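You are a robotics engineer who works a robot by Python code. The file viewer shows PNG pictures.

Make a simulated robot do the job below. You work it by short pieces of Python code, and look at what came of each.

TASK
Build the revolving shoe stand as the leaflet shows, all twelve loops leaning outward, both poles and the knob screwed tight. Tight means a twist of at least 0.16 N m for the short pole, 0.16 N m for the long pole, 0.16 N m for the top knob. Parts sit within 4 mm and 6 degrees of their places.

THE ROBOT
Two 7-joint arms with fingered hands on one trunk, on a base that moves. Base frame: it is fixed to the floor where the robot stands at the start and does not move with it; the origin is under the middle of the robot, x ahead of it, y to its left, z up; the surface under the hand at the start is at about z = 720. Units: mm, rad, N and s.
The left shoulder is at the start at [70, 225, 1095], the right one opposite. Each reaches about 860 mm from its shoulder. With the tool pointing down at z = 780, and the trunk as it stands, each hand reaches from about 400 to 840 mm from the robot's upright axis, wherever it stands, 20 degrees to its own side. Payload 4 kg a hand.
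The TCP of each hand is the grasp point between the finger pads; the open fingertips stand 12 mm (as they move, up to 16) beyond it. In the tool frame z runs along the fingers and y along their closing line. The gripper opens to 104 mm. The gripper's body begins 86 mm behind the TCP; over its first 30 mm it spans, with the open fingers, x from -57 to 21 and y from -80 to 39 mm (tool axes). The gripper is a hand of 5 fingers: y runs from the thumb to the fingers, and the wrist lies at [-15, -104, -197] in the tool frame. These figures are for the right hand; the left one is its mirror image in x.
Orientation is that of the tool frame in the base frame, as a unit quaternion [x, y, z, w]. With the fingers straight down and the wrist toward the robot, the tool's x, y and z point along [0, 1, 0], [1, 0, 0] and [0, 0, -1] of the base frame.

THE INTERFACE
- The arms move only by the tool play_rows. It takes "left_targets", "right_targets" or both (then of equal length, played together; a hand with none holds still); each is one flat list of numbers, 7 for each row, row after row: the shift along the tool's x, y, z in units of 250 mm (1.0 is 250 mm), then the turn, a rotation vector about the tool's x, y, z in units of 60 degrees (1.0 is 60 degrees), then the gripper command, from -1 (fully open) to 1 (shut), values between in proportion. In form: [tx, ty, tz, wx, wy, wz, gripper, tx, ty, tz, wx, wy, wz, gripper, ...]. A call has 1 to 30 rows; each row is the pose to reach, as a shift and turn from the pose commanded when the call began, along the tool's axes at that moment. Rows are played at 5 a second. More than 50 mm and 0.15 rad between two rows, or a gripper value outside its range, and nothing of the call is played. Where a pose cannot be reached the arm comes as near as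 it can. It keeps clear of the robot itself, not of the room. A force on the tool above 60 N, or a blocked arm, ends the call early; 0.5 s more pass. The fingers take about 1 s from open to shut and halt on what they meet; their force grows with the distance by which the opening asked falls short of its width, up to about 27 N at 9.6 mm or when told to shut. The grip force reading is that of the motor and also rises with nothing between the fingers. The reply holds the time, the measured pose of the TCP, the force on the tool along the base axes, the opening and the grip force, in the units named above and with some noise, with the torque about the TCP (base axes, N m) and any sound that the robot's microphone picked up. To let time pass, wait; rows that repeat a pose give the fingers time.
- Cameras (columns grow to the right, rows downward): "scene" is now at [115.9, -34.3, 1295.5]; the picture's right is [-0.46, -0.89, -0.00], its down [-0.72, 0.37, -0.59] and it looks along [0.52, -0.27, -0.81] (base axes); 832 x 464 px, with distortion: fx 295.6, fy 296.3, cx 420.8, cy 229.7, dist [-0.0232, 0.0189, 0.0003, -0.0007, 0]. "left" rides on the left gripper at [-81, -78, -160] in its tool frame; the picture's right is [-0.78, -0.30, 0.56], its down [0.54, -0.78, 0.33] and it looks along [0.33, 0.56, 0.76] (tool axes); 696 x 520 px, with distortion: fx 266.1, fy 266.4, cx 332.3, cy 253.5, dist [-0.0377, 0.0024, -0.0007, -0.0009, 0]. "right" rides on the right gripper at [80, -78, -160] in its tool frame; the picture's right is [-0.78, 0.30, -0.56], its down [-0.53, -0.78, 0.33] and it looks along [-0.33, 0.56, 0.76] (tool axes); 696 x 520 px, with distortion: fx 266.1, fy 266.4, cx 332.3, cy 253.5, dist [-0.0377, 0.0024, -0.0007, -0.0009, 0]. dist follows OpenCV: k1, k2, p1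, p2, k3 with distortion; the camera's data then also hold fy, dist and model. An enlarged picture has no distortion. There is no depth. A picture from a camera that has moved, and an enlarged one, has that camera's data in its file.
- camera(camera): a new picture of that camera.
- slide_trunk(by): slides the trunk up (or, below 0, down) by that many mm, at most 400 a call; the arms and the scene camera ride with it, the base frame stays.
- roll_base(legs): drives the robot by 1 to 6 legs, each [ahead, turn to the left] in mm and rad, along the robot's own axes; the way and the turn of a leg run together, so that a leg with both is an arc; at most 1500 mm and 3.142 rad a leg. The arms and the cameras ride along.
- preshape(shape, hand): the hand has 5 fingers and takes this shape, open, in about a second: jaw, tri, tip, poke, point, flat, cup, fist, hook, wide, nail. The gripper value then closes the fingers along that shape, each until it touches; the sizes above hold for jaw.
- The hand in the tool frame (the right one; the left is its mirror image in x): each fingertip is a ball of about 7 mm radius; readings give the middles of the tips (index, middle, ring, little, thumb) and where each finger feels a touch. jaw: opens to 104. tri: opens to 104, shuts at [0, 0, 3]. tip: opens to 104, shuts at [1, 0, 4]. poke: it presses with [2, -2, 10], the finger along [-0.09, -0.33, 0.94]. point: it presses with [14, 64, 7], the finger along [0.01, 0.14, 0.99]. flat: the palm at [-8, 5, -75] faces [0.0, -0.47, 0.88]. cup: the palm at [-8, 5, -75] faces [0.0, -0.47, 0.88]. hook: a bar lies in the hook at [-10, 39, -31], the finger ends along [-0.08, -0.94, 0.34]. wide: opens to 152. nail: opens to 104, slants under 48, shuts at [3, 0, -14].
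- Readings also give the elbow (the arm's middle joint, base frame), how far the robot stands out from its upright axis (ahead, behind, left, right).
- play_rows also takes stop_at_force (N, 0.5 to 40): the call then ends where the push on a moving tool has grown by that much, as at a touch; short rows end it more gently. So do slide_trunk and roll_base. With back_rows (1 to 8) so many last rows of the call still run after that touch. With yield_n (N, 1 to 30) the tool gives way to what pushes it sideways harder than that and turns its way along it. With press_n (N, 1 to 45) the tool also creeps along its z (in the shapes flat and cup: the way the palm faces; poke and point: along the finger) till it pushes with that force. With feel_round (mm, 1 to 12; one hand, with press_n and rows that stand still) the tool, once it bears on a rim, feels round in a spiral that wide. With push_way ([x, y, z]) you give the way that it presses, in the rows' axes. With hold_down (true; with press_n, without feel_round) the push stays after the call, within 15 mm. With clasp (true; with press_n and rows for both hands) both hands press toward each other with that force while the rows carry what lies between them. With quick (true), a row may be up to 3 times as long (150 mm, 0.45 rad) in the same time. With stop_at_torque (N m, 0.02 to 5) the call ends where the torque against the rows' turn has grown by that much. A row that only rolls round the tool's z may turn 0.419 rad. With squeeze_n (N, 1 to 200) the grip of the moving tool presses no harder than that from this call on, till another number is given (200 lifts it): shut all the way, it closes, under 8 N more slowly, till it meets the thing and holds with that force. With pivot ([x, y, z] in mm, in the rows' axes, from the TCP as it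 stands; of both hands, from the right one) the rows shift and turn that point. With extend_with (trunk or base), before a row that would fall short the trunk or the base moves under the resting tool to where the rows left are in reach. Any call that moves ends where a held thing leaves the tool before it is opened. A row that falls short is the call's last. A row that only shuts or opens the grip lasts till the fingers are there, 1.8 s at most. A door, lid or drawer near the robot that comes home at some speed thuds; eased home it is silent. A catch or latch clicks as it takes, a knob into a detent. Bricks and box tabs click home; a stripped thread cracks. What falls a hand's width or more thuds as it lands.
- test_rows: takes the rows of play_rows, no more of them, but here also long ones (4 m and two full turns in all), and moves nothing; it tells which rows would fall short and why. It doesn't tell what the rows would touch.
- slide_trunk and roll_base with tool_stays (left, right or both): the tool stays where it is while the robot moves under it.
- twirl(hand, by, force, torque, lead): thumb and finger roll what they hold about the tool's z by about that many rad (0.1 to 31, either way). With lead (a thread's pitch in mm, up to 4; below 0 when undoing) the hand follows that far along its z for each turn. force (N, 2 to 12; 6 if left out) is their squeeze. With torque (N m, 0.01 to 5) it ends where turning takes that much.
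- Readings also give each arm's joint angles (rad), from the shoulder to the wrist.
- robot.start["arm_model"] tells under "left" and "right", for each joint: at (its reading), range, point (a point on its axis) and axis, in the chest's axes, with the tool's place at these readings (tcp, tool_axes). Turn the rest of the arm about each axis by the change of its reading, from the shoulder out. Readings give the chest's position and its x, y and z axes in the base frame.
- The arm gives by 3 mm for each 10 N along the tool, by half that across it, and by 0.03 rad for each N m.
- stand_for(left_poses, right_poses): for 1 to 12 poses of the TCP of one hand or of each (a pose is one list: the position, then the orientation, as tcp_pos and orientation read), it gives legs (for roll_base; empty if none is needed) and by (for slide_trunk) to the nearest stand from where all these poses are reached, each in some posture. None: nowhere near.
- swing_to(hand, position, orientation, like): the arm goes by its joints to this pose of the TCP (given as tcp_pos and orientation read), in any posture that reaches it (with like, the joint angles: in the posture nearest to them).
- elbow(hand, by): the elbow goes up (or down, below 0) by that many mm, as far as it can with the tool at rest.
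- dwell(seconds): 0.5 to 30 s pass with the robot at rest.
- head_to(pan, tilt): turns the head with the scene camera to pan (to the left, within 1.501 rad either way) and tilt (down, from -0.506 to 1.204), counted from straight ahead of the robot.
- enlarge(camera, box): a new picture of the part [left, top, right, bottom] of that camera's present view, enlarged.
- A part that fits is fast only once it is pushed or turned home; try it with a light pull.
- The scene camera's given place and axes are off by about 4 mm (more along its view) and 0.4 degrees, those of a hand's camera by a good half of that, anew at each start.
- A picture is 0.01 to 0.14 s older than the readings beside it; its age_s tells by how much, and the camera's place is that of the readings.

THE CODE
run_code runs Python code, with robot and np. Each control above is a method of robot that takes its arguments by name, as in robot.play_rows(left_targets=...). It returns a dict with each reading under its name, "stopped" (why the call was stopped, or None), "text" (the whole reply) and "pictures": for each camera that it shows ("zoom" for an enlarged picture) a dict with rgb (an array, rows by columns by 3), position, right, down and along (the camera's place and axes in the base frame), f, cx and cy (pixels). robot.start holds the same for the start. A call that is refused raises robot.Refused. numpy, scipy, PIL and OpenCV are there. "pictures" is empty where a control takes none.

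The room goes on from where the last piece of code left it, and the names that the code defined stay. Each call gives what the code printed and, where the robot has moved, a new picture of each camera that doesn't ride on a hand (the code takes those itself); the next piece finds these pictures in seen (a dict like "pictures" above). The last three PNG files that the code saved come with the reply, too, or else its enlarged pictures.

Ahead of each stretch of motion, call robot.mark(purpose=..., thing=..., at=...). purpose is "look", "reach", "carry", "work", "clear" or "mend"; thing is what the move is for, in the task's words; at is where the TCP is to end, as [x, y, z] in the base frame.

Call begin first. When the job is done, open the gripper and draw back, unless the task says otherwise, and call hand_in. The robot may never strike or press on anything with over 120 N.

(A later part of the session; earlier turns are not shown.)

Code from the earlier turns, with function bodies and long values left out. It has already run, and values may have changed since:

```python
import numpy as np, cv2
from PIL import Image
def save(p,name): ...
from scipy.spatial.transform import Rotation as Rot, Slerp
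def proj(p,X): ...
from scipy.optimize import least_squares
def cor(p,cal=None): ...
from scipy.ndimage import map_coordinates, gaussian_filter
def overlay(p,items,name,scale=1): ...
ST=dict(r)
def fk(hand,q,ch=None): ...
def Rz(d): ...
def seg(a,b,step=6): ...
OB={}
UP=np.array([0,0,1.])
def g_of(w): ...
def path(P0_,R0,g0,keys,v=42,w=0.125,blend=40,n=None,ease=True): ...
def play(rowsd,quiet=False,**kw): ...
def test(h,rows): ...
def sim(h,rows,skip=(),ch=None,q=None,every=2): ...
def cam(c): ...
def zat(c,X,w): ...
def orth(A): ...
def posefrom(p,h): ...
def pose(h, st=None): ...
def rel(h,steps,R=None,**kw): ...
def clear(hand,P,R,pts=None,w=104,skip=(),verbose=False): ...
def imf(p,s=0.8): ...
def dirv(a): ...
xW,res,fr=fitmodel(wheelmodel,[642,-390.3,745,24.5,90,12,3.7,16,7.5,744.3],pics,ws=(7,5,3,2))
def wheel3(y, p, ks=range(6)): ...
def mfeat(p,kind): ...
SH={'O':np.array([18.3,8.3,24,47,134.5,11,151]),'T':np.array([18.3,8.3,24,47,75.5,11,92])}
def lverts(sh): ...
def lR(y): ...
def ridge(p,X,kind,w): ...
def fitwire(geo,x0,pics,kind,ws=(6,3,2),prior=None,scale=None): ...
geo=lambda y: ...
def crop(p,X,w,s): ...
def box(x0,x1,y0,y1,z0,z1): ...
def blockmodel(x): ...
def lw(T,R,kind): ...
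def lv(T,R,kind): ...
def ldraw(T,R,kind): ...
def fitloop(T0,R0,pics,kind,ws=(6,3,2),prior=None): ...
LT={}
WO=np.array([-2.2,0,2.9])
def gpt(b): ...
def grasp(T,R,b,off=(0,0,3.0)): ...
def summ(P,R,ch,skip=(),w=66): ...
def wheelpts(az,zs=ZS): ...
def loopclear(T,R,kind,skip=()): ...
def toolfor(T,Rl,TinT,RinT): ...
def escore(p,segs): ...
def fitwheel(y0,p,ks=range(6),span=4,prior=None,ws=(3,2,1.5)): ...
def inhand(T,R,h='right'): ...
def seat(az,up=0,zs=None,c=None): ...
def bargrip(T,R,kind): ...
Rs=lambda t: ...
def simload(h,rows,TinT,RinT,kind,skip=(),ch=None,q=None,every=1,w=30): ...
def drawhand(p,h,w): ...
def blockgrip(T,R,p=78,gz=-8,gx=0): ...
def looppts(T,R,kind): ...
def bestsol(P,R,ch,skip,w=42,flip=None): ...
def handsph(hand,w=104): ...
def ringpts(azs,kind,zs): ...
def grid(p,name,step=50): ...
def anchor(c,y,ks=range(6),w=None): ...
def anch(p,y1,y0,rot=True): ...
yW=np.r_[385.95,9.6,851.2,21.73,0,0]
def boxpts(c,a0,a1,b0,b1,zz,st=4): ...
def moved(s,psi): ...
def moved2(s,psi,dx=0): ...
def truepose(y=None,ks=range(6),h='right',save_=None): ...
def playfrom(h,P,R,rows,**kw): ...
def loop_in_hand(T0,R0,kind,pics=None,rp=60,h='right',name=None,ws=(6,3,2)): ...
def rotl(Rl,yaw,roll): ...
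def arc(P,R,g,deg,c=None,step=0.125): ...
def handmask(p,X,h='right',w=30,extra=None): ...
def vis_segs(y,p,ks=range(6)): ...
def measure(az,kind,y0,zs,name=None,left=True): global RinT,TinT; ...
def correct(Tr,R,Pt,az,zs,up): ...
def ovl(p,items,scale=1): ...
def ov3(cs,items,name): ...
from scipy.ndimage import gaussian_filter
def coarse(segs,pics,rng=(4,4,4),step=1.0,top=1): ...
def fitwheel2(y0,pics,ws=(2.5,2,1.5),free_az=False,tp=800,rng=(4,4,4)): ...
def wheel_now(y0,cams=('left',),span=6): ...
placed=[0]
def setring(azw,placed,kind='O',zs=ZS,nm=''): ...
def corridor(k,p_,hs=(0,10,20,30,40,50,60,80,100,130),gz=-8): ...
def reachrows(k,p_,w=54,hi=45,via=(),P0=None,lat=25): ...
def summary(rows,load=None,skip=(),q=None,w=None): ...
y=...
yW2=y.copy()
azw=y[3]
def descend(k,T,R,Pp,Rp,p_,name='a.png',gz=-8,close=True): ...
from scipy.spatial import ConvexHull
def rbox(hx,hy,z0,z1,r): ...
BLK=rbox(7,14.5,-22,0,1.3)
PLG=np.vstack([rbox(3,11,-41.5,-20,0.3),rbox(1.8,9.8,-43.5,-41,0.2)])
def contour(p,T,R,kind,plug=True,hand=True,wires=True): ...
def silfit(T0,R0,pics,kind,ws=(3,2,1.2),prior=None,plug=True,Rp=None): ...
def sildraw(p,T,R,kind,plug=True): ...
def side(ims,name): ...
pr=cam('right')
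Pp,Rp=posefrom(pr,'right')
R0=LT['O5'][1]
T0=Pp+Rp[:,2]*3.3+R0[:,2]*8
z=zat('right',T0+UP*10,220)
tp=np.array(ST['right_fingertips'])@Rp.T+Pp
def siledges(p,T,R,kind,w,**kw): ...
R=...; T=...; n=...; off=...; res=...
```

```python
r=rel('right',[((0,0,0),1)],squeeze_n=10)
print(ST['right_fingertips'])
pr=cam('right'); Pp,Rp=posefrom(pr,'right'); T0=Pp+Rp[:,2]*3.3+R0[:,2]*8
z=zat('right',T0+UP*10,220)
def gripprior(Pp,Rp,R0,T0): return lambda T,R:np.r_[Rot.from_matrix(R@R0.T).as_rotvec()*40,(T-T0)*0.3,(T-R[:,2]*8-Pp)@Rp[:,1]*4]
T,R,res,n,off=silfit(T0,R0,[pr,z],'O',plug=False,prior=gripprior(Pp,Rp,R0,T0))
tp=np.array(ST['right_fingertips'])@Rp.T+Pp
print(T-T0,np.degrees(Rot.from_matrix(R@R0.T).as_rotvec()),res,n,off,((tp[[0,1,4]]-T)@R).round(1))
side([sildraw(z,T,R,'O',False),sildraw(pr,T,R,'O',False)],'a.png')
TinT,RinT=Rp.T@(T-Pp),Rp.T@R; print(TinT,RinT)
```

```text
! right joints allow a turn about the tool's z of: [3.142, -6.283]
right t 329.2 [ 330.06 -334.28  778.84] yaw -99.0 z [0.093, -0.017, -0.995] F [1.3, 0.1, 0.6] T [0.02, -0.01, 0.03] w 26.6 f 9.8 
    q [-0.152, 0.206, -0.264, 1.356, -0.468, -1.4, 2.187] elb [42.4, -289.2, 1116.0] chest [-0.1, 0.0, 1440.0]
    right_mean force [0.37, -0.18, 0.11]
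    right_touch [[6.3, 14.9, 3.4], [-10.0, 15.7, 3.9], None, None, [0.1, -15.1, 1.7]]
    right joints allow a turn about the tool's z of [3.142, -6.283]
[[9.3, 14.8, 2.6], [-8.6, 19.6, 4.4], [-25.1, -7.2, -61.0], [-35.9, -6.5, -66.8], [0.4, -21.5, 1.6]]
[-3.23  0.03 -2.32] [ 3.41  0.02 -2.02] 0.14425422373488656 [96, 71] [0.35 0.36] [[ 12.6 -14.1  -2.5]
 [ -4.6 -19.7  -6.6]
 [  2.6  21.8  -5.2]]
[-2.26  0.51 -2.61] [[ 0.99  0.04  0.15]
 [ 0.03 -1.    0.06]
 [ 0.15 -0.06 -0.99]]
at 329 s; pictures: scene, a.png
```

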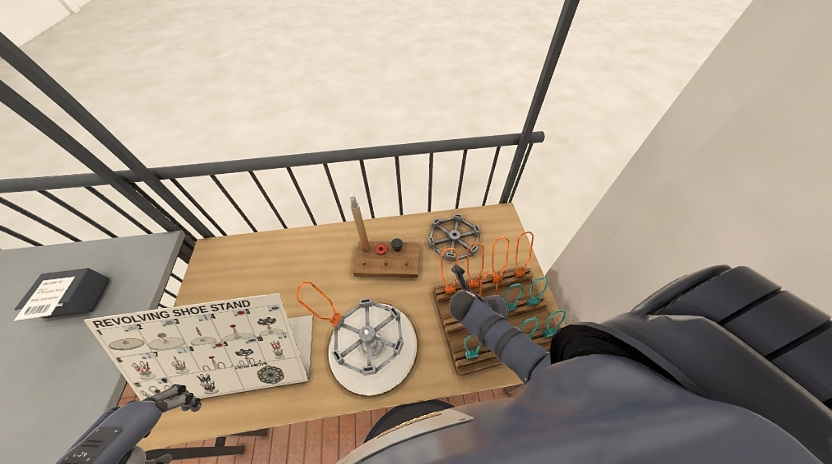

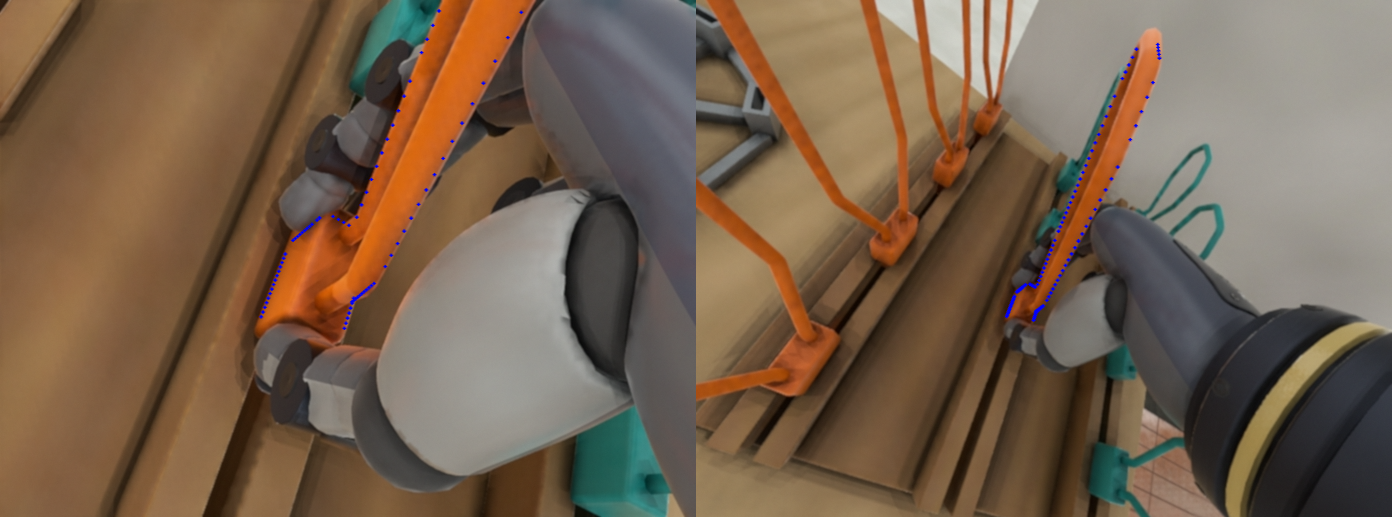

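```python
robot.mark(purpose='carry',thing='orange loop 2',at=[361,97,868])
r=rel('right',[(UP*z,1) for z in (5,14,25,33,36)],stop_at_force=8)
print(ST['right_fingertips'])
def inhand2(kind,name='a.png',plug=True):
    global TinT,RinT
    pr=cam('right'); Pp,Rp=posefrom(pr,'right'); T0,R0=Pp+Rp@TinT,Rp@RinT
    z=zat('right',T0+UP*5,220)
    T,R,res,n,off=silfit(T0,R0,[pr,z],kind,plug=plug,prior=gripprior(Pp,Rp,R0,T0))
    tp=np.array(ST['right_fingertips'])@Rp.T+Pp
    print('inhand dT',(R0.T@(T-T0)).round(2),'dR',np.degrees(R0.T@Rot.from_matrix(R@R0.T).as_rotvec()).round(2),round(res,2),n,off.round(2),((tp[[0,1,4]]-T)@R).round(1).tolist())
    if name: side([sildraw(z,T,R,kind,plug),sildraw(pr,T,R,kind,plug)],name)
    TinT,RinT=Rp.T@(T-Pp),Rp.T@R; return T,R,Pp,Rp
T,R,Pp,Rp=inhand2('O')
zl=zat('left',T+UP*50,120); overlay(zl,ldraw(T,R,'O'),'b.png')
```

```text
! right joints allow a turn about the tool's z of: [3.316, -6.283]
right t 331.2 [ 329.56 -333.77  816.02] yaw -99.1 z [0.093, -0.017, -0.995] F [-0.2, -0.3, 0.3] T [-0.01, 0.02, -0.05] w 26.1 f 10.5 
    q [-0.192, 0.232, -0.258, 1.518, -0.445, -1.508, 2.136] elb [30.3, -299.6, 1120.4] chest [-0.2, 0.0, 1440.0]
    right_touch [[6.2, 14.8, 0.2], [-8.3, 14.9, 4.1], None, None, [-0.1, -15.8, 1.9]]
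    right joints allow a turn about the tool's z of [3.316, -6.283]
[[9.6, 13.5, 2.7], [-8.6, 19.6, 4.4], [-25.1, -5.0, -64.6], [-37.2, -4.2, -71.1], [0.8, -21.3, 1.6]]
inhand dT [-0.25  1.01 -3.19] dR [-8.88  2.18  0.78] 0.25 [71, 86] [0.45 0.3 ] [[13.0, -14.0, -1.1], [-4.5, -19.9, -6.8], [3.6, 20.6, 1.4]]
at 331 s; pictures: scene, a.png, b.png
```

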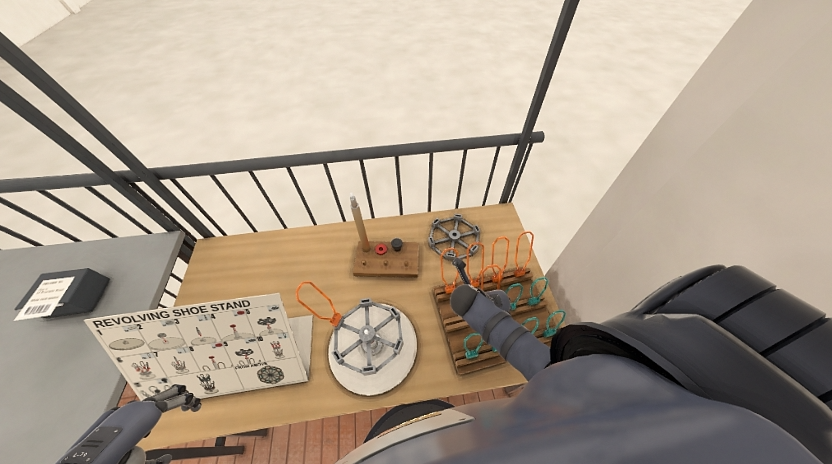

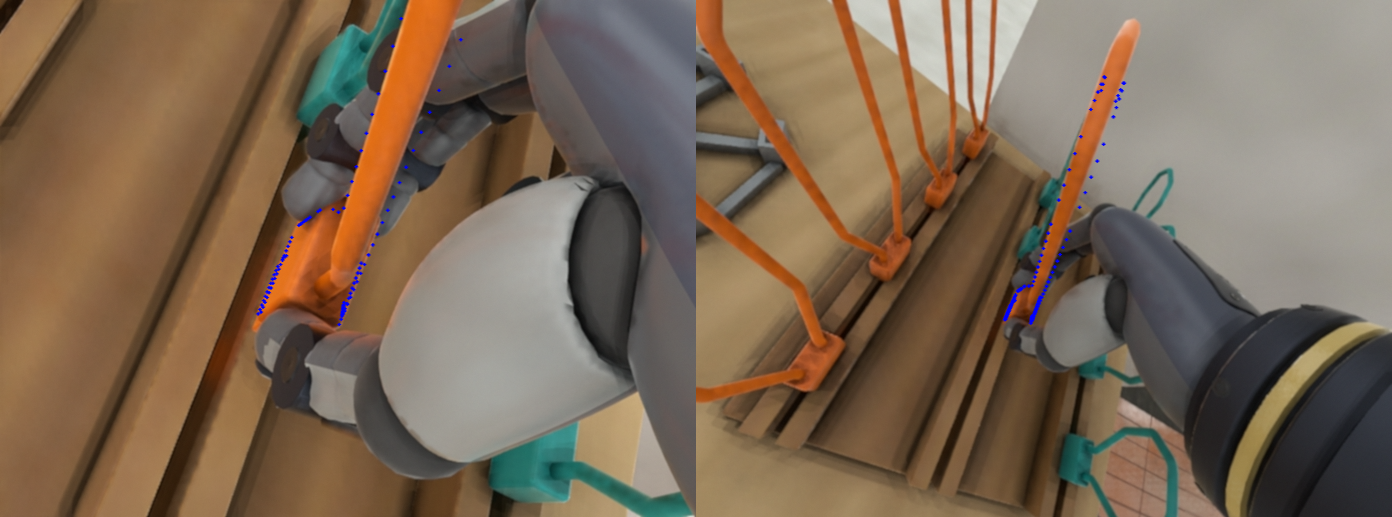

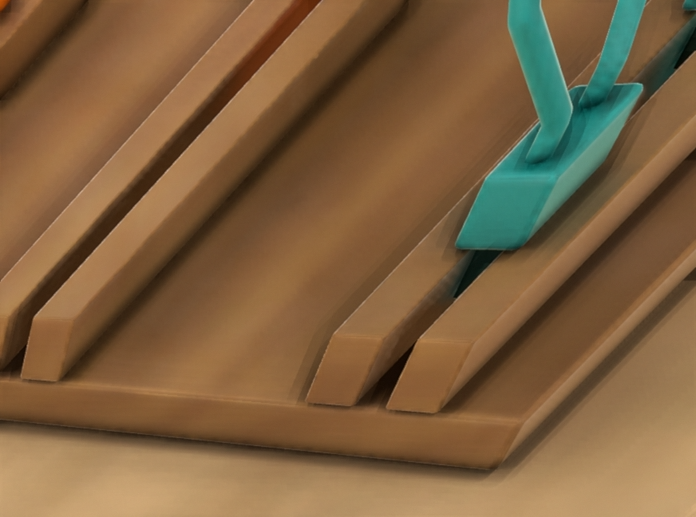

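```python
import time
a=cam('right'); za=robot.enlarge(camera='right',box=[260,0,520,350])['pictures']['zoom']
time.sleep(3)
b=cam('right'); zb=robot.enlarge(camera='right',box=[260,0,520,350])['pictures']['zoom']
side([za['rgb'],zb['rgb'],np.clip(128+2*(zb['rgb'].astype(int)-za['rgb']),0,255).astype(np.uint8)],'a.png')
R0=Rot.from_rotvec(LT['O5'][1][:,1]*np.radians(1.5)).as_matrix()@LT['O5'][1]; T0=Pp+Rp[:,2]*3.3+R0[:,2]*8-R0[:,0]*3
zs=zat('scene',T0+UP*80,100); overlay(zs,ldraw(T0,R0,'O'),'b.png')
```

```text
at 331 s; pictures: b.png
```

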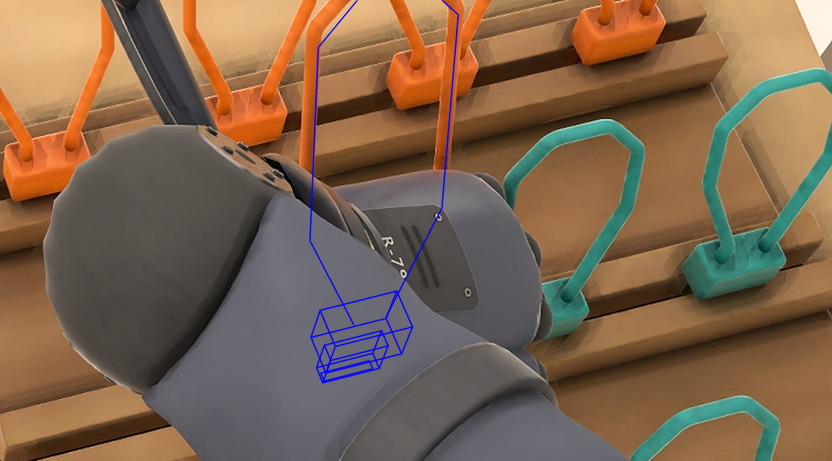

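```python
zs=zat('scene',T0+UP*130+R0[:,0]*40,100)
pri=lambda T,R:np.r_[(T-R[:,2]*8-(Pp+Rp[:,2]*3.3-R0[:,0]*3))*1.5,Rot.from_matrix(R@R0.T).as_rotvec()*8]
T,R,res,n=fitloop(T0,R0,[zs],'O',ws=(6,3,2),prior=pri); print(R0.T@(T-T0),np.degrees(R0.T@Rot.from_matrix(R@R0.T).as_rotvec()),res,n)
pr=cam('right'); z=zat('right',T0+UP*5,220)
T,R,res,n,off=silfit(T,R,[pr,z,zs],'O',prior=lambda T,R:np.r_[(T-R[:,2]*8-(Pp+Rp[:,2]*3.3-R0[:,0]*3))*0.5,(T-R[:,2]*8-Pp)@Rp[:,1]*4,Rot.from_matrix(R@R0.T).as_rotvec()*8])
print(R0.T@(T-T0),np.degrees(R0.T@Rot.from_matrix(R@R0.T).as_rotvec()),res,n,off)
tp=np.array(ST['right_fingertips'])@Rp.T+Pp; print(((tp[[0,1,4]]-T)@R).round(1))
side([sildraw(z,T,R,'O'),sildraw(pr,T,R,'O')],'a.png'); overlay(zs,ldraw(T,R,'O'),'b.png')
```

```text
[ 0.47  1.22 -0.02] [ 0.39  2.38 -2.73] 0.15131330581488536 29
[1.63 2.13 1.14] [ 0.28  1.49 -4.02] 0.09476668950702018 [125, 109, 71] [-0.05  0.22 -0.07]
[[ 11.9 -14.9  -6.5]
 [ -5.1 -22.2 -11.6]
 [  0.8  19.2  -7.5]]
at 331 s; pictures: a.png, b.png
```

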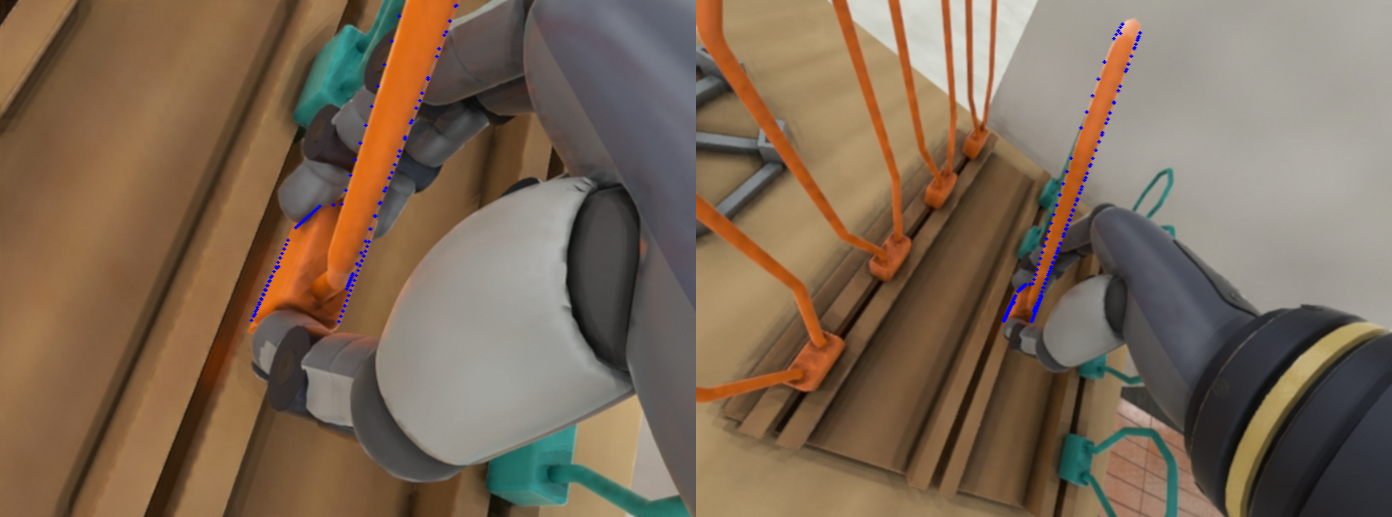

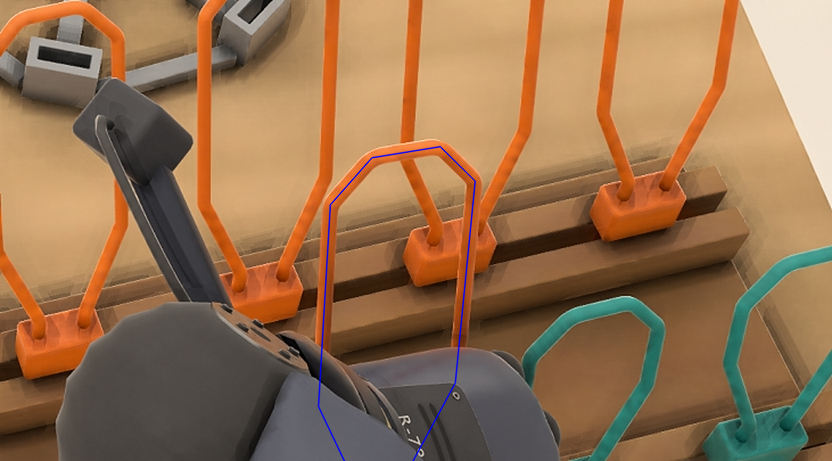

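```python
TinT,RinT=Rp.T@(T-Pp),Rp.T@R
def seatw(y,daz,up=0):
    Rm=Rot.from_rotvec([-y[5],y[4],0]).as_matrix(); az=y[3]+daz
    return y[:3]+Rm@(dirv(az)*90.3+UP*(xW[2]-xW[9]+22+up)),Rm@Rz(az)
OB.pop('O5',None); setring(azw,placed)
P,R_=pose('right'); Pi,Ri=toolfor(*seatw(yW2,60,34),TinT,RinT)
sl=Slerp([0,1],Rot.from_matrix([R_,Ri])); Rs=lambda t:sl(t).as_matrix()
keys=[(P+np.array([0,8,95]),R_,1,45),(np.array([345,-130,945.]),Rs(0.45),1,80),(Pi+np.array([0,-18,32]),Ri,1,30),(Pi,Ri,1)]
rowsB=path(P,R_,1,keys,v=42,w=0.125)
q,wc,wl,em=summary(rowsB,(TinT,RinT,'O'),w=28)
Ps,Rs_=toolfor(*seatw(yW2,60,0),TinT,RinT); print(clear('right',Ps,Rs_,None,42))
if wc>=6 and wl>=6 and em<1:
    r=play({'right':rowsB}); print(ST['right_fingertips'])
    Pp,Rp=posefrom(cam('right'),'right'); T0,R0=Pp+Rp@TinT,Rp@RinT
    zl=zat('left',T0+UP*30,200); zr=zat('right',T0,260); zs=zat('scene',T0+UP*60,150)
    for z,n in((zl,'a'),(zr,'b'),(zs,'c')): overlay(z,ldraw(T0,R0,'O')+wheel3(yW2,z),n+'.png')
```

```text
rows 22 err 0.0 margin 0.25 hand (16, 'T5', 'finger', 0) load (8, 'stud', 21) q [ 0.23  0.16 -1.14  1.6  -0.09 -1.02  0.96] elb [ 155. -258. 1122.]
[(8, 'stud', 'thumb'), (19, 'ring', 'finger'), (79, 'leaflet', 'finger')]
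  ! right joints allow a turn about the tool's z of: [0.698, -1.047]
right t 336.0 [367.09  99.6  901.26] yaw 19.5 z [-0.094, 0.159, -0.983] F [0.2, 0.2, -1.0] T [0.0, -0.01, 0.01] w 24.8 f 9.8 
    q [0.23, 0.164, -1.143, 1.6, -0.096, -1.023, 0.972] elb [154.1, -253.6, 1123.5] chest [0.1, 0.4, 1440.2]
    right_touch [[5.8, 15.3, -0.5], [-9.4, 14.9, 3.6], None, None, [-0.3, -15.2, 2.5]]
    right joints allow a turn about the tool's z of [0.698, -1.047]
[[8.2, 13.7, 3.9], [-8.6, 19.6, 4.4], [-25.1, -5.0, -64.6], [-37.2, -4.2, -71.1], [-1.0, -20.7, 1.8]]
at 336 s; pictures: scene, a.png, b.png, c.png
```

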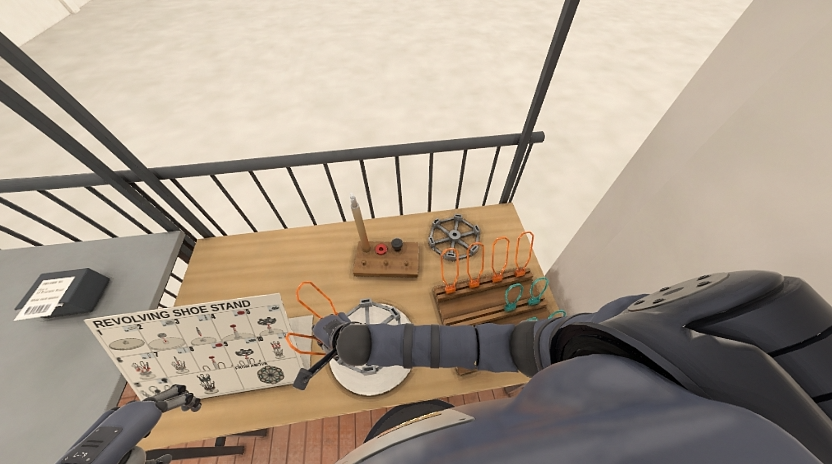

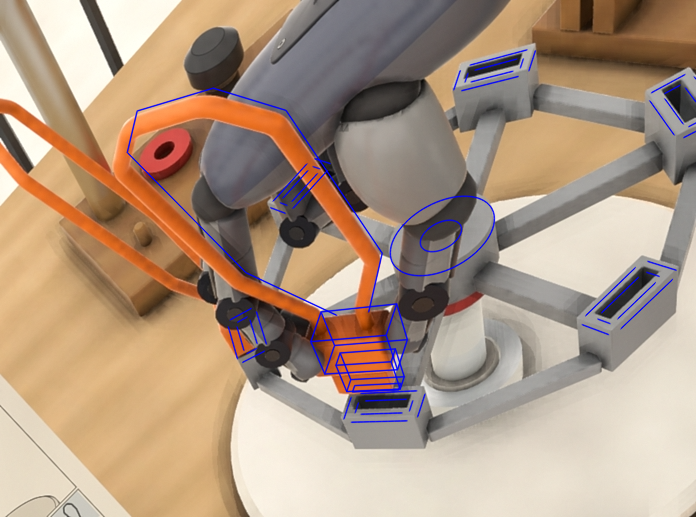

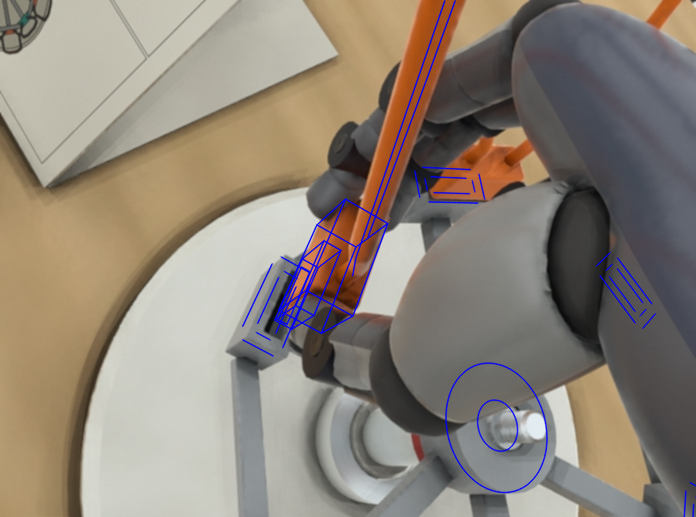

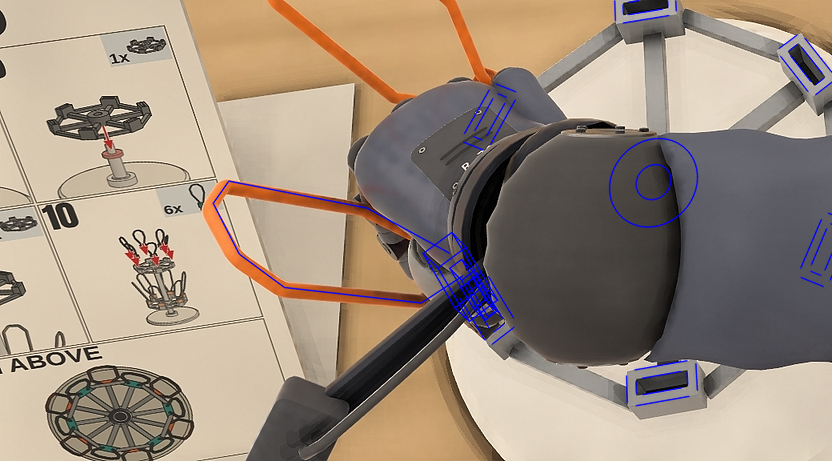

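```python
FULL=[0]
def vis_segs(y,p,ks=range(6)):
    out=[]
    for j,X in enumerate(wheel3(y,p,ks)):
        if j<48 and j//8 in FULL: out.append(None); continue
        m=handmask(p,X,w=ST['right_width']); 
        if CARRY is not None:
            q=cor(p); uv=proj(q,X); hull=proj(q,CARRY); hv=hull[ConvexHull(hull).vertices].astype(np.float32); k=q['f']/np.linalg.norm(CARRY[0]-q['position'])
            m&=np.array([cv2.pointPolygonTest(hv,(float(u),float(v)),True)<-2.5*k for u,v in uv])
        # forearm
        pts=fk('right',ST['right_joint angles'])[2]; Cc=seg(pts[3],pts[5],15); o=np.array(p['position']); D=X-o; L=np.linalg.norm(D,axis=1); D=D/L[:,None]; t=D@(Cc-o).T; d2=((Cc-o)**2).sum(1)[None]-t**2
        m&=~((d2<np.linspace(54,42,len(Cc))[None]**2)&(t>0)&(t<L[:,None])).any(1)
        i=np.flatnonzero(m); runs=np.split(i,np.flatnonzero(np.diff(i)>1)+1) if len(i) else []
        runs=[r_ for r_ in runs if len(r_)>=3]; out.append(max(runs,key=len) if runs else None)
    return out
CARRY=None
def anchp(p,y1,y0): o=anch(p,y1,y0,rot=False); o['src']=p['cam']; return o
def measure2(y,daz,kind,name='a.png',cams=('left','right','scene'),ws=(5,3,2,1.2)):
    global TinT,RinT,CARRY
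    Pp,Rp=posefrom(cam('right'),'right'); T0,R0=Pp+Rp@TinT,Rp@RinT; S,Rs_=seatw(y,daz)
    CARRY=np.vstack([BLK,PLG])[::7]@R0.T+T0
    Y={}
    for c in cams:
        ps=[zat('left',y[:3],LW)] if c=='left' else [zat('scene',y[:3],SW)] if c=='scene' else [cam('right'),zat('right',seatw(y,daz+25)[0]*0.8+y[:3]*0.2-UP*20,280)]
        y1,res,fr,model=fitwheel2(y,ps,rng=(4,4,4) if c!='scene' else (1,1,1)); Y[c]=y1; print(c,(y1-y)[:4].round(2),np.degrees((y1-y)[4:]).round(2),round(res,2),round(fr,2),end=' | ')
    CARRY=None
    dy=(Y['right']-y)[:3]; T0=T0-dy; Pt=Pp-dy; H=90 if kind=='O' else 55
    pics=[]
    if 'left' in cams: pics+=[anchp(zat('left',T0+R0@gpt(H*0.5)+(Y['left']-y)[:3],LW),Y['left'],y),anchp(zat('left',T0-UP*18+(Y['left']-y)[:3],LW*0.45),Y['left'],y)]
    pics+=[anchp(zat('right',T0+dy,220),Y['right'],y),anchp(cam('right'),Y['right'],y)]
    if 'scene' in cams: pics+=[anchp(zat('scene',T0+R0@gpt(H),SW*0.7),Y['scene'],y)]
    T,R,res,n,off=silfit(T0,R0,pics,kind,ws=ws,prior=lambda T,R:np.r_[(T-T0)*0.3,Rot.from_matrix(R@R0.T).as_rotvec()*8])
    print('\nloop dT',(R0.T@(T-T0)).round(2),'dR',np.degrees(R0.T@Rot.from_matrix(R@R0.T).as_rotvec()).round(2),round(res,2),n,off.round(2))
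    TinT,RinT=Rp.T@(T-Pt),Rp.T@R
    print('TIP (radial,tangential,up)',(Rs_.T@(T+R@np.array([0,0,-43.5])-(S-Rs_[:,2]*22))).round(2),'rot',np.degrees(Rs_.T@Rot.from_matrix(R@Rs_.T).as_rotvec()).round(2))
    if name:
        k=int(round(daz/60))%6; it=wheel3(y,pics[0],ks=[k])[:8]; ims=[]
        for p in (pics[1],pics[2]) if 'left' in cams else pics[:2]:
            q=dict(p); q['rgb']=sildraw(p,T,R,kind); ims.append(ovl(q,it))
        side(ims,name); side([sildraw(pics[0],T,R,kind),sildraw(pics[-1],T,R,kind)],'b.png')
    return T,R,Pt,Rp
LW,SW=200,140
T,R,Pt,Rp=measure2(yW2,60,'O')
```

```text
left [ 1.03 -1.    1.68 -0.14] [-0.01 -0.14] 0.23 0.98 | right [ 1.22 -2.01  2.06 -0.14] [ 0.   -0.07] 0.26 0.96 | scene [-0.01 -0.23 -0.14  0.02] [-0.01 -0.01] 0.25 0.98 | 
loop dT [-1.13 -3.81 -2.25] dR [0.03 0.75 1.57] 0.1 [197, 116, 49, 102, 115] [-0.01  0.02  0.12 -0.02  0.03]
TIP (radial,tangential,up) [-0.67 -4.07  8.3 ] rot [-0.12  0.85  1.43]
at 336 s; pictures: a.png, b.png
```

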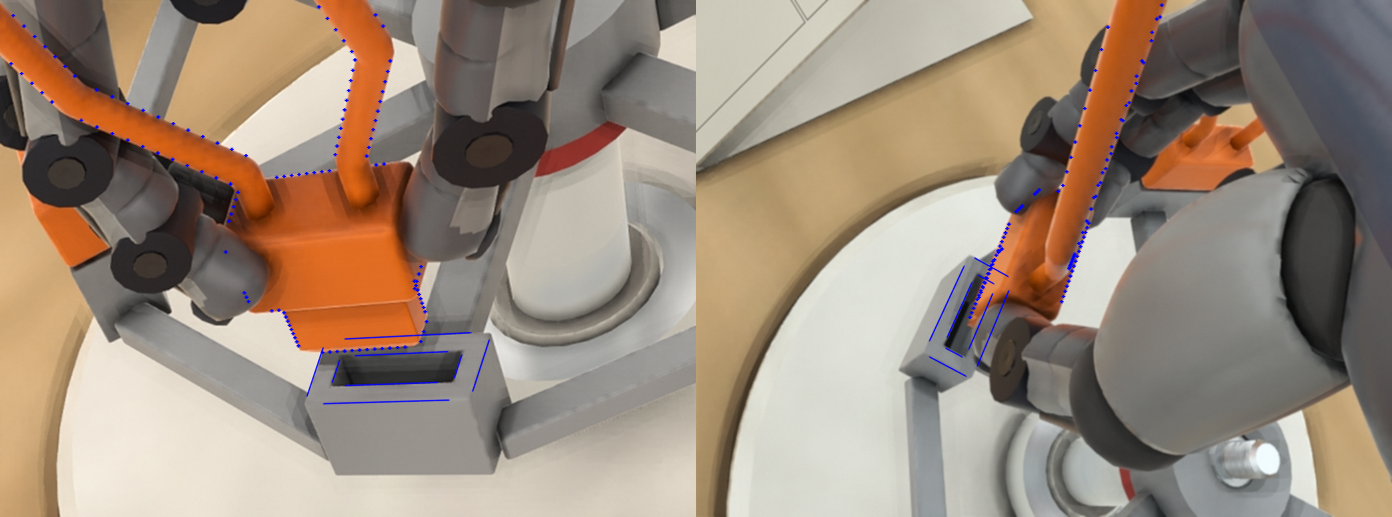

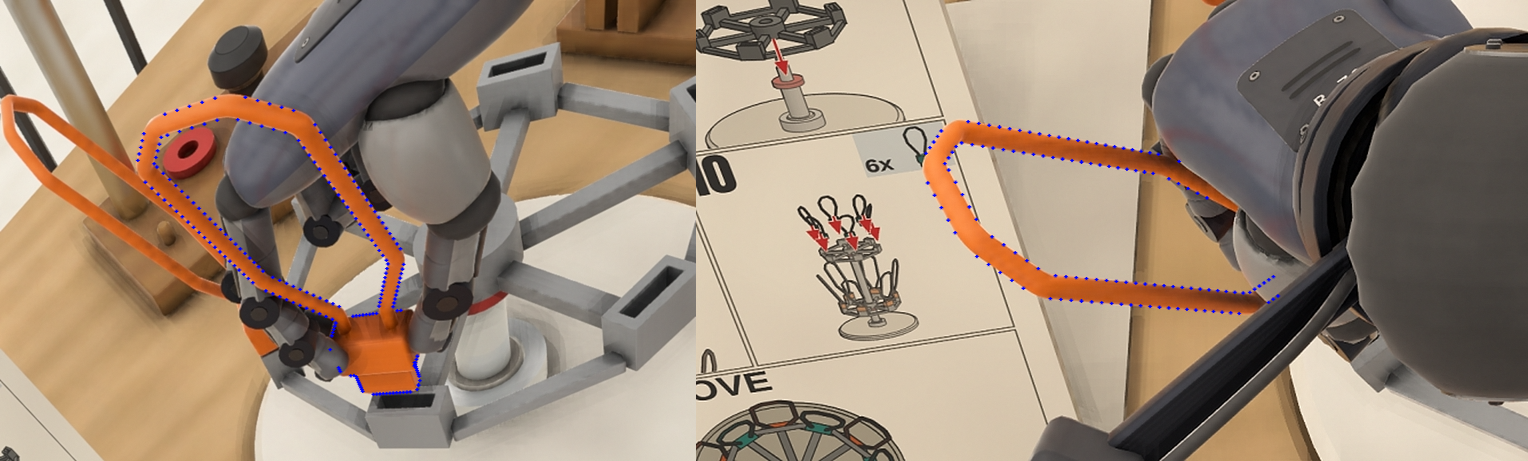

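```python
def insert(T,R,Pt,y,daz,what,extra=3.0,force=4):
    S,Rs_=seatw(y,daz); Rm=Rs_@R.T; rv=Rot.from_matrix(Rm).as_rotvec(); up=Rs_[:,2]
    d=S+Rm@(Pt-T)-Pt; H=-(d@up); dl=d+up*H
    robot.mark(purpose='work',thing=what,at=[float(x) for x in Pt+d])
    hs=[H-27,H-25.5] if H>27 else [0,0]
    hs+=[h for h in (H-22,H-18,H-13,H-8,H-3,H,H+extra) if h>hs[-1]]
    st=[(dl-up*h,1,rv) for h in hs]
    return rel('right',st,stop_at_force=force)
r=insert(T,R,Pt,yW2,60,'orange loop 2 into its socket')
S,_=seatw(yW2,60); zl=zat('left',S-UP*18,70); save(zl,'a.png')
```

```text
! right joints allow a turn about the tool's z of: [0.698, -1.047]
right t 338.2 [362.34  97.27 870.06] yaw 18.4 z [-0.098, 0.176, -0.979] F [-0.2, 1.4, 0.7] T [-0.01, -0.03, 0.02] w 24.5 f 10.4 
    q [0.199, 0.154, -1.136, 1.508, -0.133, -0.923, 1.005] elb [147.2, -255.5, 1118.0] chest [-0.3, 0.4, 1440.2]
    right_touch [[6.5, 15.6, 1.5], [-9.0, 15.3, 3.3], None, None, [-0.3, -15.3, 3.5]]
    right joints allow a turn about the tool's z of [0.698, -1.047]
at 338 s; pictures: scene, a.png
```

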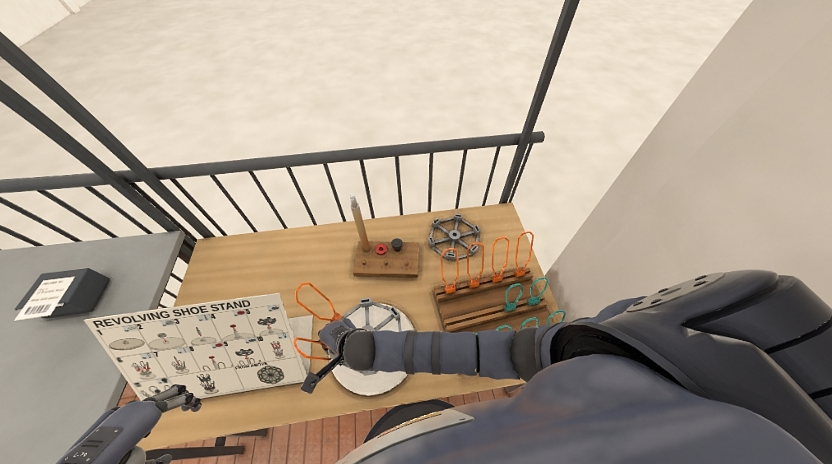

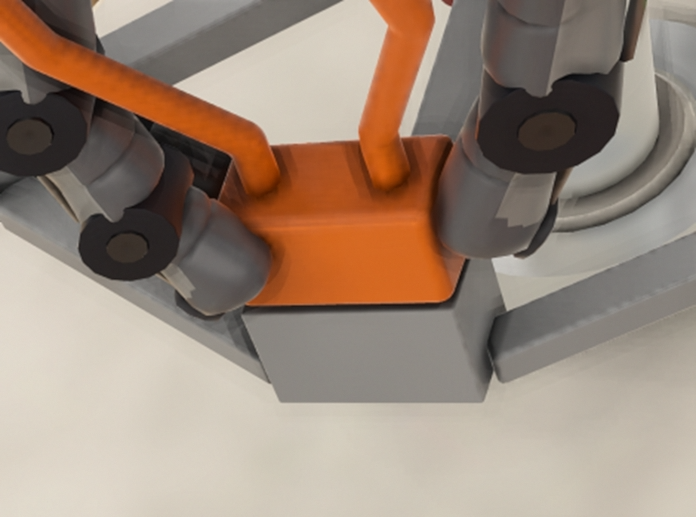

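```python
for p_ in (68,74): print(p_,corridor('O2',p_))
for p_ in (68,): print('O1',p_,corridor('O1',p_))
print('O3',corridor('O3',82))
```

```text
68 [(0, 46, 0, np.float64(12.4), 'O1'), (10, 54, 0, np.float64(12.9), 'O2'), (20, 58, -2, np.float64(12.1), 'O2'), (30, 50, -16, np.float64(12.0), 'O2'), (40, 50, -16, np.float64(12.0), 'O2'), (50, 46, -16, np.float64(12.2), 'O2'), (60, 42, -14, np.float64(12.0), 'O2'), (80, 42, -8, np.float64(13.0), 'O2'), (100, 42, 0, np.float64(12.1), 'O2'), (130, 42, 0, np.float64(22.2), 'O2')]
74 [(0, 42, 0, np.float64(-0.9), 'O1'), (10, 50, -10, np.float64(12.8), 'O1'), (20, 58, -4, np.float64(12.3), 'O3'), (30, 54, -14, np.float64(12.3), 'O2'), (40, 54, -16, np.float64(13.0), 'O2'), (50, 50, -16, np.float64(12.7), 'O2'), (60, 42, -16, np.float64(13.5), 'O2'), (80, 42, -8, np.float64(12.5), 'O2'), (100, 42, -2, np.float64(13.5), 'O2'), (130, 42, 0, np.float64(21.7), 'O2')]
O1 68 [(0, 46, 0, np.float64(13.0), 'O1'), (10, 54, 0, np.float64(13.0), 'O1'), (20, 58, -2, np.float64(12.1), 'O1'), (30, 50, -16, np.float64(12.0), 'O1'), (40, 50, -16, np.float64(12.0), 'O1'), (50, 46, -16, np.float64(12.2), 'O1'), (60, 42, -16, np.float64(13.8), 'O1'), (80, 42, -8, np.float64(12.9), 'O1'), (100, 42, -2, np.float64(13.8), 'O1'), (130, 42, 0, np.float64(22.0), 'O1')]
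O3 [(0, 42, 0, np.float64(-3.2), 'O2'), (10, 42, 2, np.float64(5.1), 'O2'), (20, 50, -2, np.float64(7.7), 'T5'), (30, 58, -6, np.float64(9.7), 'T5'), (40, 58, -10, np.float64(10.4), 'O3'), (50, 58, -10, np.float64(9.7), 'T5'), (60, 54, -12, np.float64(10.8), 'T5'), (80, 42, -8, np.float64(12.1), 'O3'), (100, 42, -2, np.float64(13.1), 'O3'), (130, 42, 0, np.float64(21.2), 'O3')]
at 338 s; pictures: none, as the robot has not moved
```

```python
print(corridor('O2',52))
P,R=pose('right'); S,Rs_=seatw(yW2,60)
rowsT=arc(P,R,g_of(33),-60.5); Pe,Re,_=rowsT[-1]; xo=dirv(azw-0.5)
azn=azw-60; placedn=[0,60]
setring(azn,placedn)
T_,R_=LT['O2']; Pg,Rg=blockgrip(T_,R_,p=52,gz=-8.5); x2=R_[:,0]
keys=[(Pe+UP*18-xo*2,Re,g_of(46),8),(Pe+UP*45-xo*11,Re,g_of(52),15),(Pe+UP*130-xo*14,Re,g_of(52),50),
      (Pe+UP*200+np.array([-40,-70,0]),Slerp([0,1],Rot.from_matrix([Re,Rg]))(0.3).as_matrix(),g_of(50),60),
      (Pg+UP*200-x2*25+R_[:,1]*35,Rg,g_of(50),80),(Pg+UP*90-x2*24,Rg,g_of(50),20),(Pg+UP*40-x2*22,Rg,g_of(48))]
rowsR=path(Pe,Re,g_of(33),keys)
q,_,_,_=summary(rowsT,skip=['stud','ring'])
q=sim('right',rowsR,q=q,every=1)
```

```text
[(0, 46, 0, np.float64(13.5), 'O2'), (10, 50, -2, np.float64(12.1), 'O2'), (20, 58, 0, np.float64(12.2), 'O2'), (30, 58, -10, np.float64(12.0), 'O2'), (40, 50, -16, np.float64(13.0), 'O2'), (50, 42, -16, np.float64(12.9), 'O2'), (60, 42, -14, np.float64(13.7), 'O2'), (80, 42, -6, np.float64(12.8), 'O2'), (100, 42, 0, np.float64(13.8), 'O2'), (130, 42, 0, np.float64(23.8), 'O2')]
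rows 11 err 0.0 margin 0.16 hand (73, 'leaflet', 'finger', 3) load (999,) q [ 0.18 -0.24 -0.8   1.12 -0.67 -1.3   1.79] elb [ 143. -130. 1131.]
0 [449.  72. 884.] e0 [ 0.17 -0.23 -0.8   1.18 -0.67 -1.33  1.76] [ 139. -132. 1130.] [(3, 'ring', 'thumb'), (20, 'stud', 'finger')]
1 [444.  67. 910.] e0 [ 0.14 -0.21 -0.81  1.31 -0.66 -1.41  1.7 ] [ 130. -139. 1126.] [(6, 'ring', 'finger'), (47, 'stud', 'finger')]
2 [442.  65. 951.] e0 [ 0.13 -0.21 -0.81  1.46 -0.66 -1.52  1.62] [ 126. -140. 1125.] [(12, 'ring', 'finger'), (86, 'stud', 'finger')]
3 [439.  60. 990.] e0 [ 0.12 -0.21 -0.81  1.58 -0.67 -1.62  1.56] [ 125. -139. 1125.] [(29, 'ring', 'finger'), (114, 'leaflet', 'thumb')]
4 [ 431.   44. 1022.] e0 [ 0.1  -0.21 -0.82  1.71 -0.73 -1.71  1.56] [ 117. -141. 1123.] [(51, 'ring', 'finger'), (136, 'leaflet', 'thumb')]
5 [ 420.   21. 1047.] e0 [ 0.06 -0.19 -0.82  1.82 -0.8  -1.79  1.6 ] [ 104. -146. 1121.] [(64, 'ring', 'finger'), (163, 'leaflet', 'thumb')]
6 [ 413.   -8. 1059.] e0 [ 0.02 -0.16 -0.81  1.91 -0.86 -1.83  1.65] [  92. -157. 1117.] [(72, 'ring', 'finger'), (176, 'stud', 'thumb')]
7 [ 410.  -44. 1056.] e0 [-0.02 -0.1  -0.77  1.97 -0.88 -1.82  1.71] [  78. -176. 1113.] [(80, 'ring', 'finger'), (174, 'stud', 'thumb')]
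8 [ 410.  -83. 1045.] e0 [-0.07 -0.04 -0.72  2.01 -0.87 -1.79  1.79] [  63. -198. 1111.] [(96, 'ring', 'finger'), (172, 'stud', 'thumb')]
9 [ 409. -123. 1033.] e0 [-0.12  0.02 -0.65  2.04 -0.86 -1.74  1.87] [  49. -219. 1111.] [(102, 'ring', 'thumb'), (156, 'O1', 'finger')]
10 [ 409. -163. 1021.] e0 [-0.16  0.07 -0.57  2.05 -0.84 -1.7   1.95] [  36. -237. 1112.] [(119, 'ring', 'thumb'), (127, 'O1', 'finger')]
11 [ 409. -202. 1010.] e0 [-0.2   0.12 -0.49  2.05 -0.81 -1.65  2.04] [  25. -254. 1115.] [(104, 'O1', 'finger'), (138, 'O2', 'finger')]
12 [ 408. -242.  998.] e0 [-0.23  0.16 -0.41  2.03 -0.78 -1.6   2.12] [  16. -268. 1118.] [(91, 'O1', 'finger'), (108, 'O2', 'finger')]
13 [ 408. -280.  984.] e0 [-0.26  0.19 -0.33  2.   -0.75 -1.54  2.21] [   9. -279. 1121.] [(83, 'O2', 'finger'), (86, 'O1', 'thumb')]
14 [ 407. -308.  961.] e0 [-0.27  0.21 -0.28  1.93 -0.73 -1.47  2.29] [   5. -288. 1123.] [(65, 'O2', 'finger'), (70, 'O1', 'thumb')]
15 [ 405. -326.  927.] e0 [-0.28  0.22 -0.25  1.82 -0.72 -1.38  2.37] [   4. -293. 1125.] [(54, 'O2', 'finger'), (57, 'O1', 'thumb')]
16 [ 404. -338.  888.] e0 [-0.26  0.23 -0.25  1.68 -0.73 -1.28  2.46] [   8. -296. 1124.] [(39, 'O2', 'finger'), (41, 'T5', 'finger')]
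17 [ 403. -345.  854.] e0 [-0.24  0.23 -0.25  1.54 -0.75 -1.19  2.54] [  17. -294. 1122.] [(18, 'T5', 'finger'), (28, 'O2', 'finger')]
18 [ 404. -345.  830.] e0 [-0.2   0.21 -0.27  1.43 -0.78 -1.14  2.6 ] [  26. -289. 1120.] [(14, 'T5', 'finger'), (20, 'O2', 'finger')]
19 [ 405. -345.  818.] e0 [-0.19  0.21 -0.27  1.37 -0.8  -1.12  2.63] [  32. -287. 1118.] [(14, 'T5', 'finger'), (17, 'O2', 'finger')]
at 338 s; pictures: none, as the robot has not moved
```

```python
test('right',rowsT+rowsR+[(Pg,Rg,g_of(42))])
robot.mark(purpose='work',thing='lower wheel, turn to the next socket',at=[float(x) for x in Pe])
r=rel('right',[((0,0,0),g_of(33))])
r=playfrom('right',P,R,rowsT)
if not r['stopped'] and np.linalg.norm(pose('right')[0]-Pe)<4:
    robot.mark(purpose='reach',thing='orange loop 3',at=[float(x) for x in Pg])
    r=playfrom('right',Pe,Re,rowsR)
    azw=azn; placed=placedn; FULL=[0,1]
    T,R,Pp,Rp=loop_in_hand(*LT['O2'],'O',name='a.png')
    y,p,model=wheel_now(np.r_[yW[:3],azw,0,0],cams=('scene',),span=3); overlay(p,model(y,p),'c.png')
```

```text
every row is in reach
right fingertips at the last pose, as now bent (base frame): [[430.0, -364.0, 779.0], [416.0, -367.0, 769.0], [368.0, -334.0, 816.0], [355.0, -332.0, 814.0], [429.0, -328.0, 775.0]]
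  ! right joints allow a turn about the tool's z of: [0.698, -1.047]
right t 339.2 [361.79  97.07 869.19] yaw 18.4 z [-0.098, 0.174, -0.98] F [-0.4, 0.8, -0.6] T [0.0, 0.02, 0.03] w 32.2 f 0.1 
    q [0.199, 0.154, -1.136, 1.506, -0.133, -0.923, 1.005] elb [147.2, -255.5, 1118.0] chest [-0.3, 0.3, 1440.2]
    right_mean force [-0.19, 0.9, 0.5]
    right_touch [[5.6, 17.8, 2.0], None, None, None, None]
    right joints allow a turn about the tool's z of [0.698, -1.047]
  ! right joints allow a turn about the tool's z of: [0.175, -3.491]
right t 342.9 [449.95  74.86 868.73] yaw -42.4 z [0.105, 0.168, -0.98] F [-0.3, -0.5, -0.1] T [0.01, 0.0, -0.01] w 32.9 f 0.1 
    q [0.574, -0.072, -1.484, 1.107, -0.033, -1.457, 2.229] elb [251.0, -177.1, 1166.0] chest [-0.3, 0.2, 1440.4]
    right_touch [[5.4, 14.0, 2.8], None, None, None, [0.3, -16.6, 1.6]]
    right joints allow a turn about the tool's z of [0.175, -3.491]
  ! right hand out of reach, approached as far as the arm can: row 8 (row 8: joint 6, 7 at its end (1 is at the shoulder); short by 20.0 mm and 0.07 rad)
  ! right joints allow a turn about the tool's z of: [0.0, -5.934]
right t 345.1 [ 414.34  -23.31 1054.19] yaw -61.8 z [0.3, 0.141, -0.943] F [0.5, -0.3, -0.3] T [-0.01, 0.03, 0.02] w 50.0 f 0.1 
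    q [1.129, 0.178, -1.859, 1.93, 0.6, -2.014, 3.0] elb [364.1, -261.2, 1296.4] chest [0.3, -0.5, 1439.4]
    right hand out of reach, approached as far as the arm can row 8 (row 8: joint 6, 7 at its end (1 is at the shoulder); short by 20.0 mm and 0.07 rad)
    right joints allow a turn about the tool's z of [0.0, -5.934]
Traceback (most recent call last):
  File "code141", line 5, in loop_in_hand
    T,R,res,n=fitloop(T0,R0,[p,z],kind,ws=ws,prior=lambda T,R:Rot.from_matrix(R@R0.T).as_rotvec()*rp)
              ~~~~~~~^^^^^^^^^^^^^^^^^^^^^^^^^^^^^^^^^^^^^^^^^^^^^^^^^^^^^^^^^^^^^^^^^^^^^^^^^^^^^^^^
  File "code107", line 9, in fitloop
    x,res,n,wd=fitwire(lambda y:lw(y[:3],Rot.from_rotvec(y[3:]).as_matrix()@R0,kind),np.r_[T0,0,0,0],pics,kind,ws=ws,scale=[1,1,1,.01,.01,.01],prior=None if prior is None else lambda y:prior(y[:3],Rot.from_rotvec(y[3:]).as_matrix()@R0))
               ~~~~~~~^^^^^^^^^^^^^^^^^^^^^^^^^^^^^^^^^^^^^^^^^^^^^^^^^^^^^^^^^^^^^^^^^^^^^^^^^^^^^^^^^^^^^^^^^^^^^^^^^^^^^^^^^^^^^^^^^^^^^^^^^^^^^^^^^^^^^^^^^^^^^^^^^^^^^^^^^^^^^^^^^^^^^^^^^^^^^^^^^^^^^^^^^^^^^^^^^^^^^^^^^^^^^^^^^^^^^^
  File "code104", line 31, in fitwire
    E=[(cor(p),k,ridge(p,X,kind,w)) for p in pics for k,X in enumerate(geo(x))]; E=[e for e in E if len(e[2])]
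                 ~~~~~^^^^^^^^^^^^
  File "code104", line 22, in ridge
    if s.min()<1 or s[:,0].max()>W-2 or s[:,1].max()>H-2: continue
       ~~~~~^^
ValueError: zero-size array to reduction operation minimum which has no identity
at 345 s; pictures: scene, 1944_zoom.png
```

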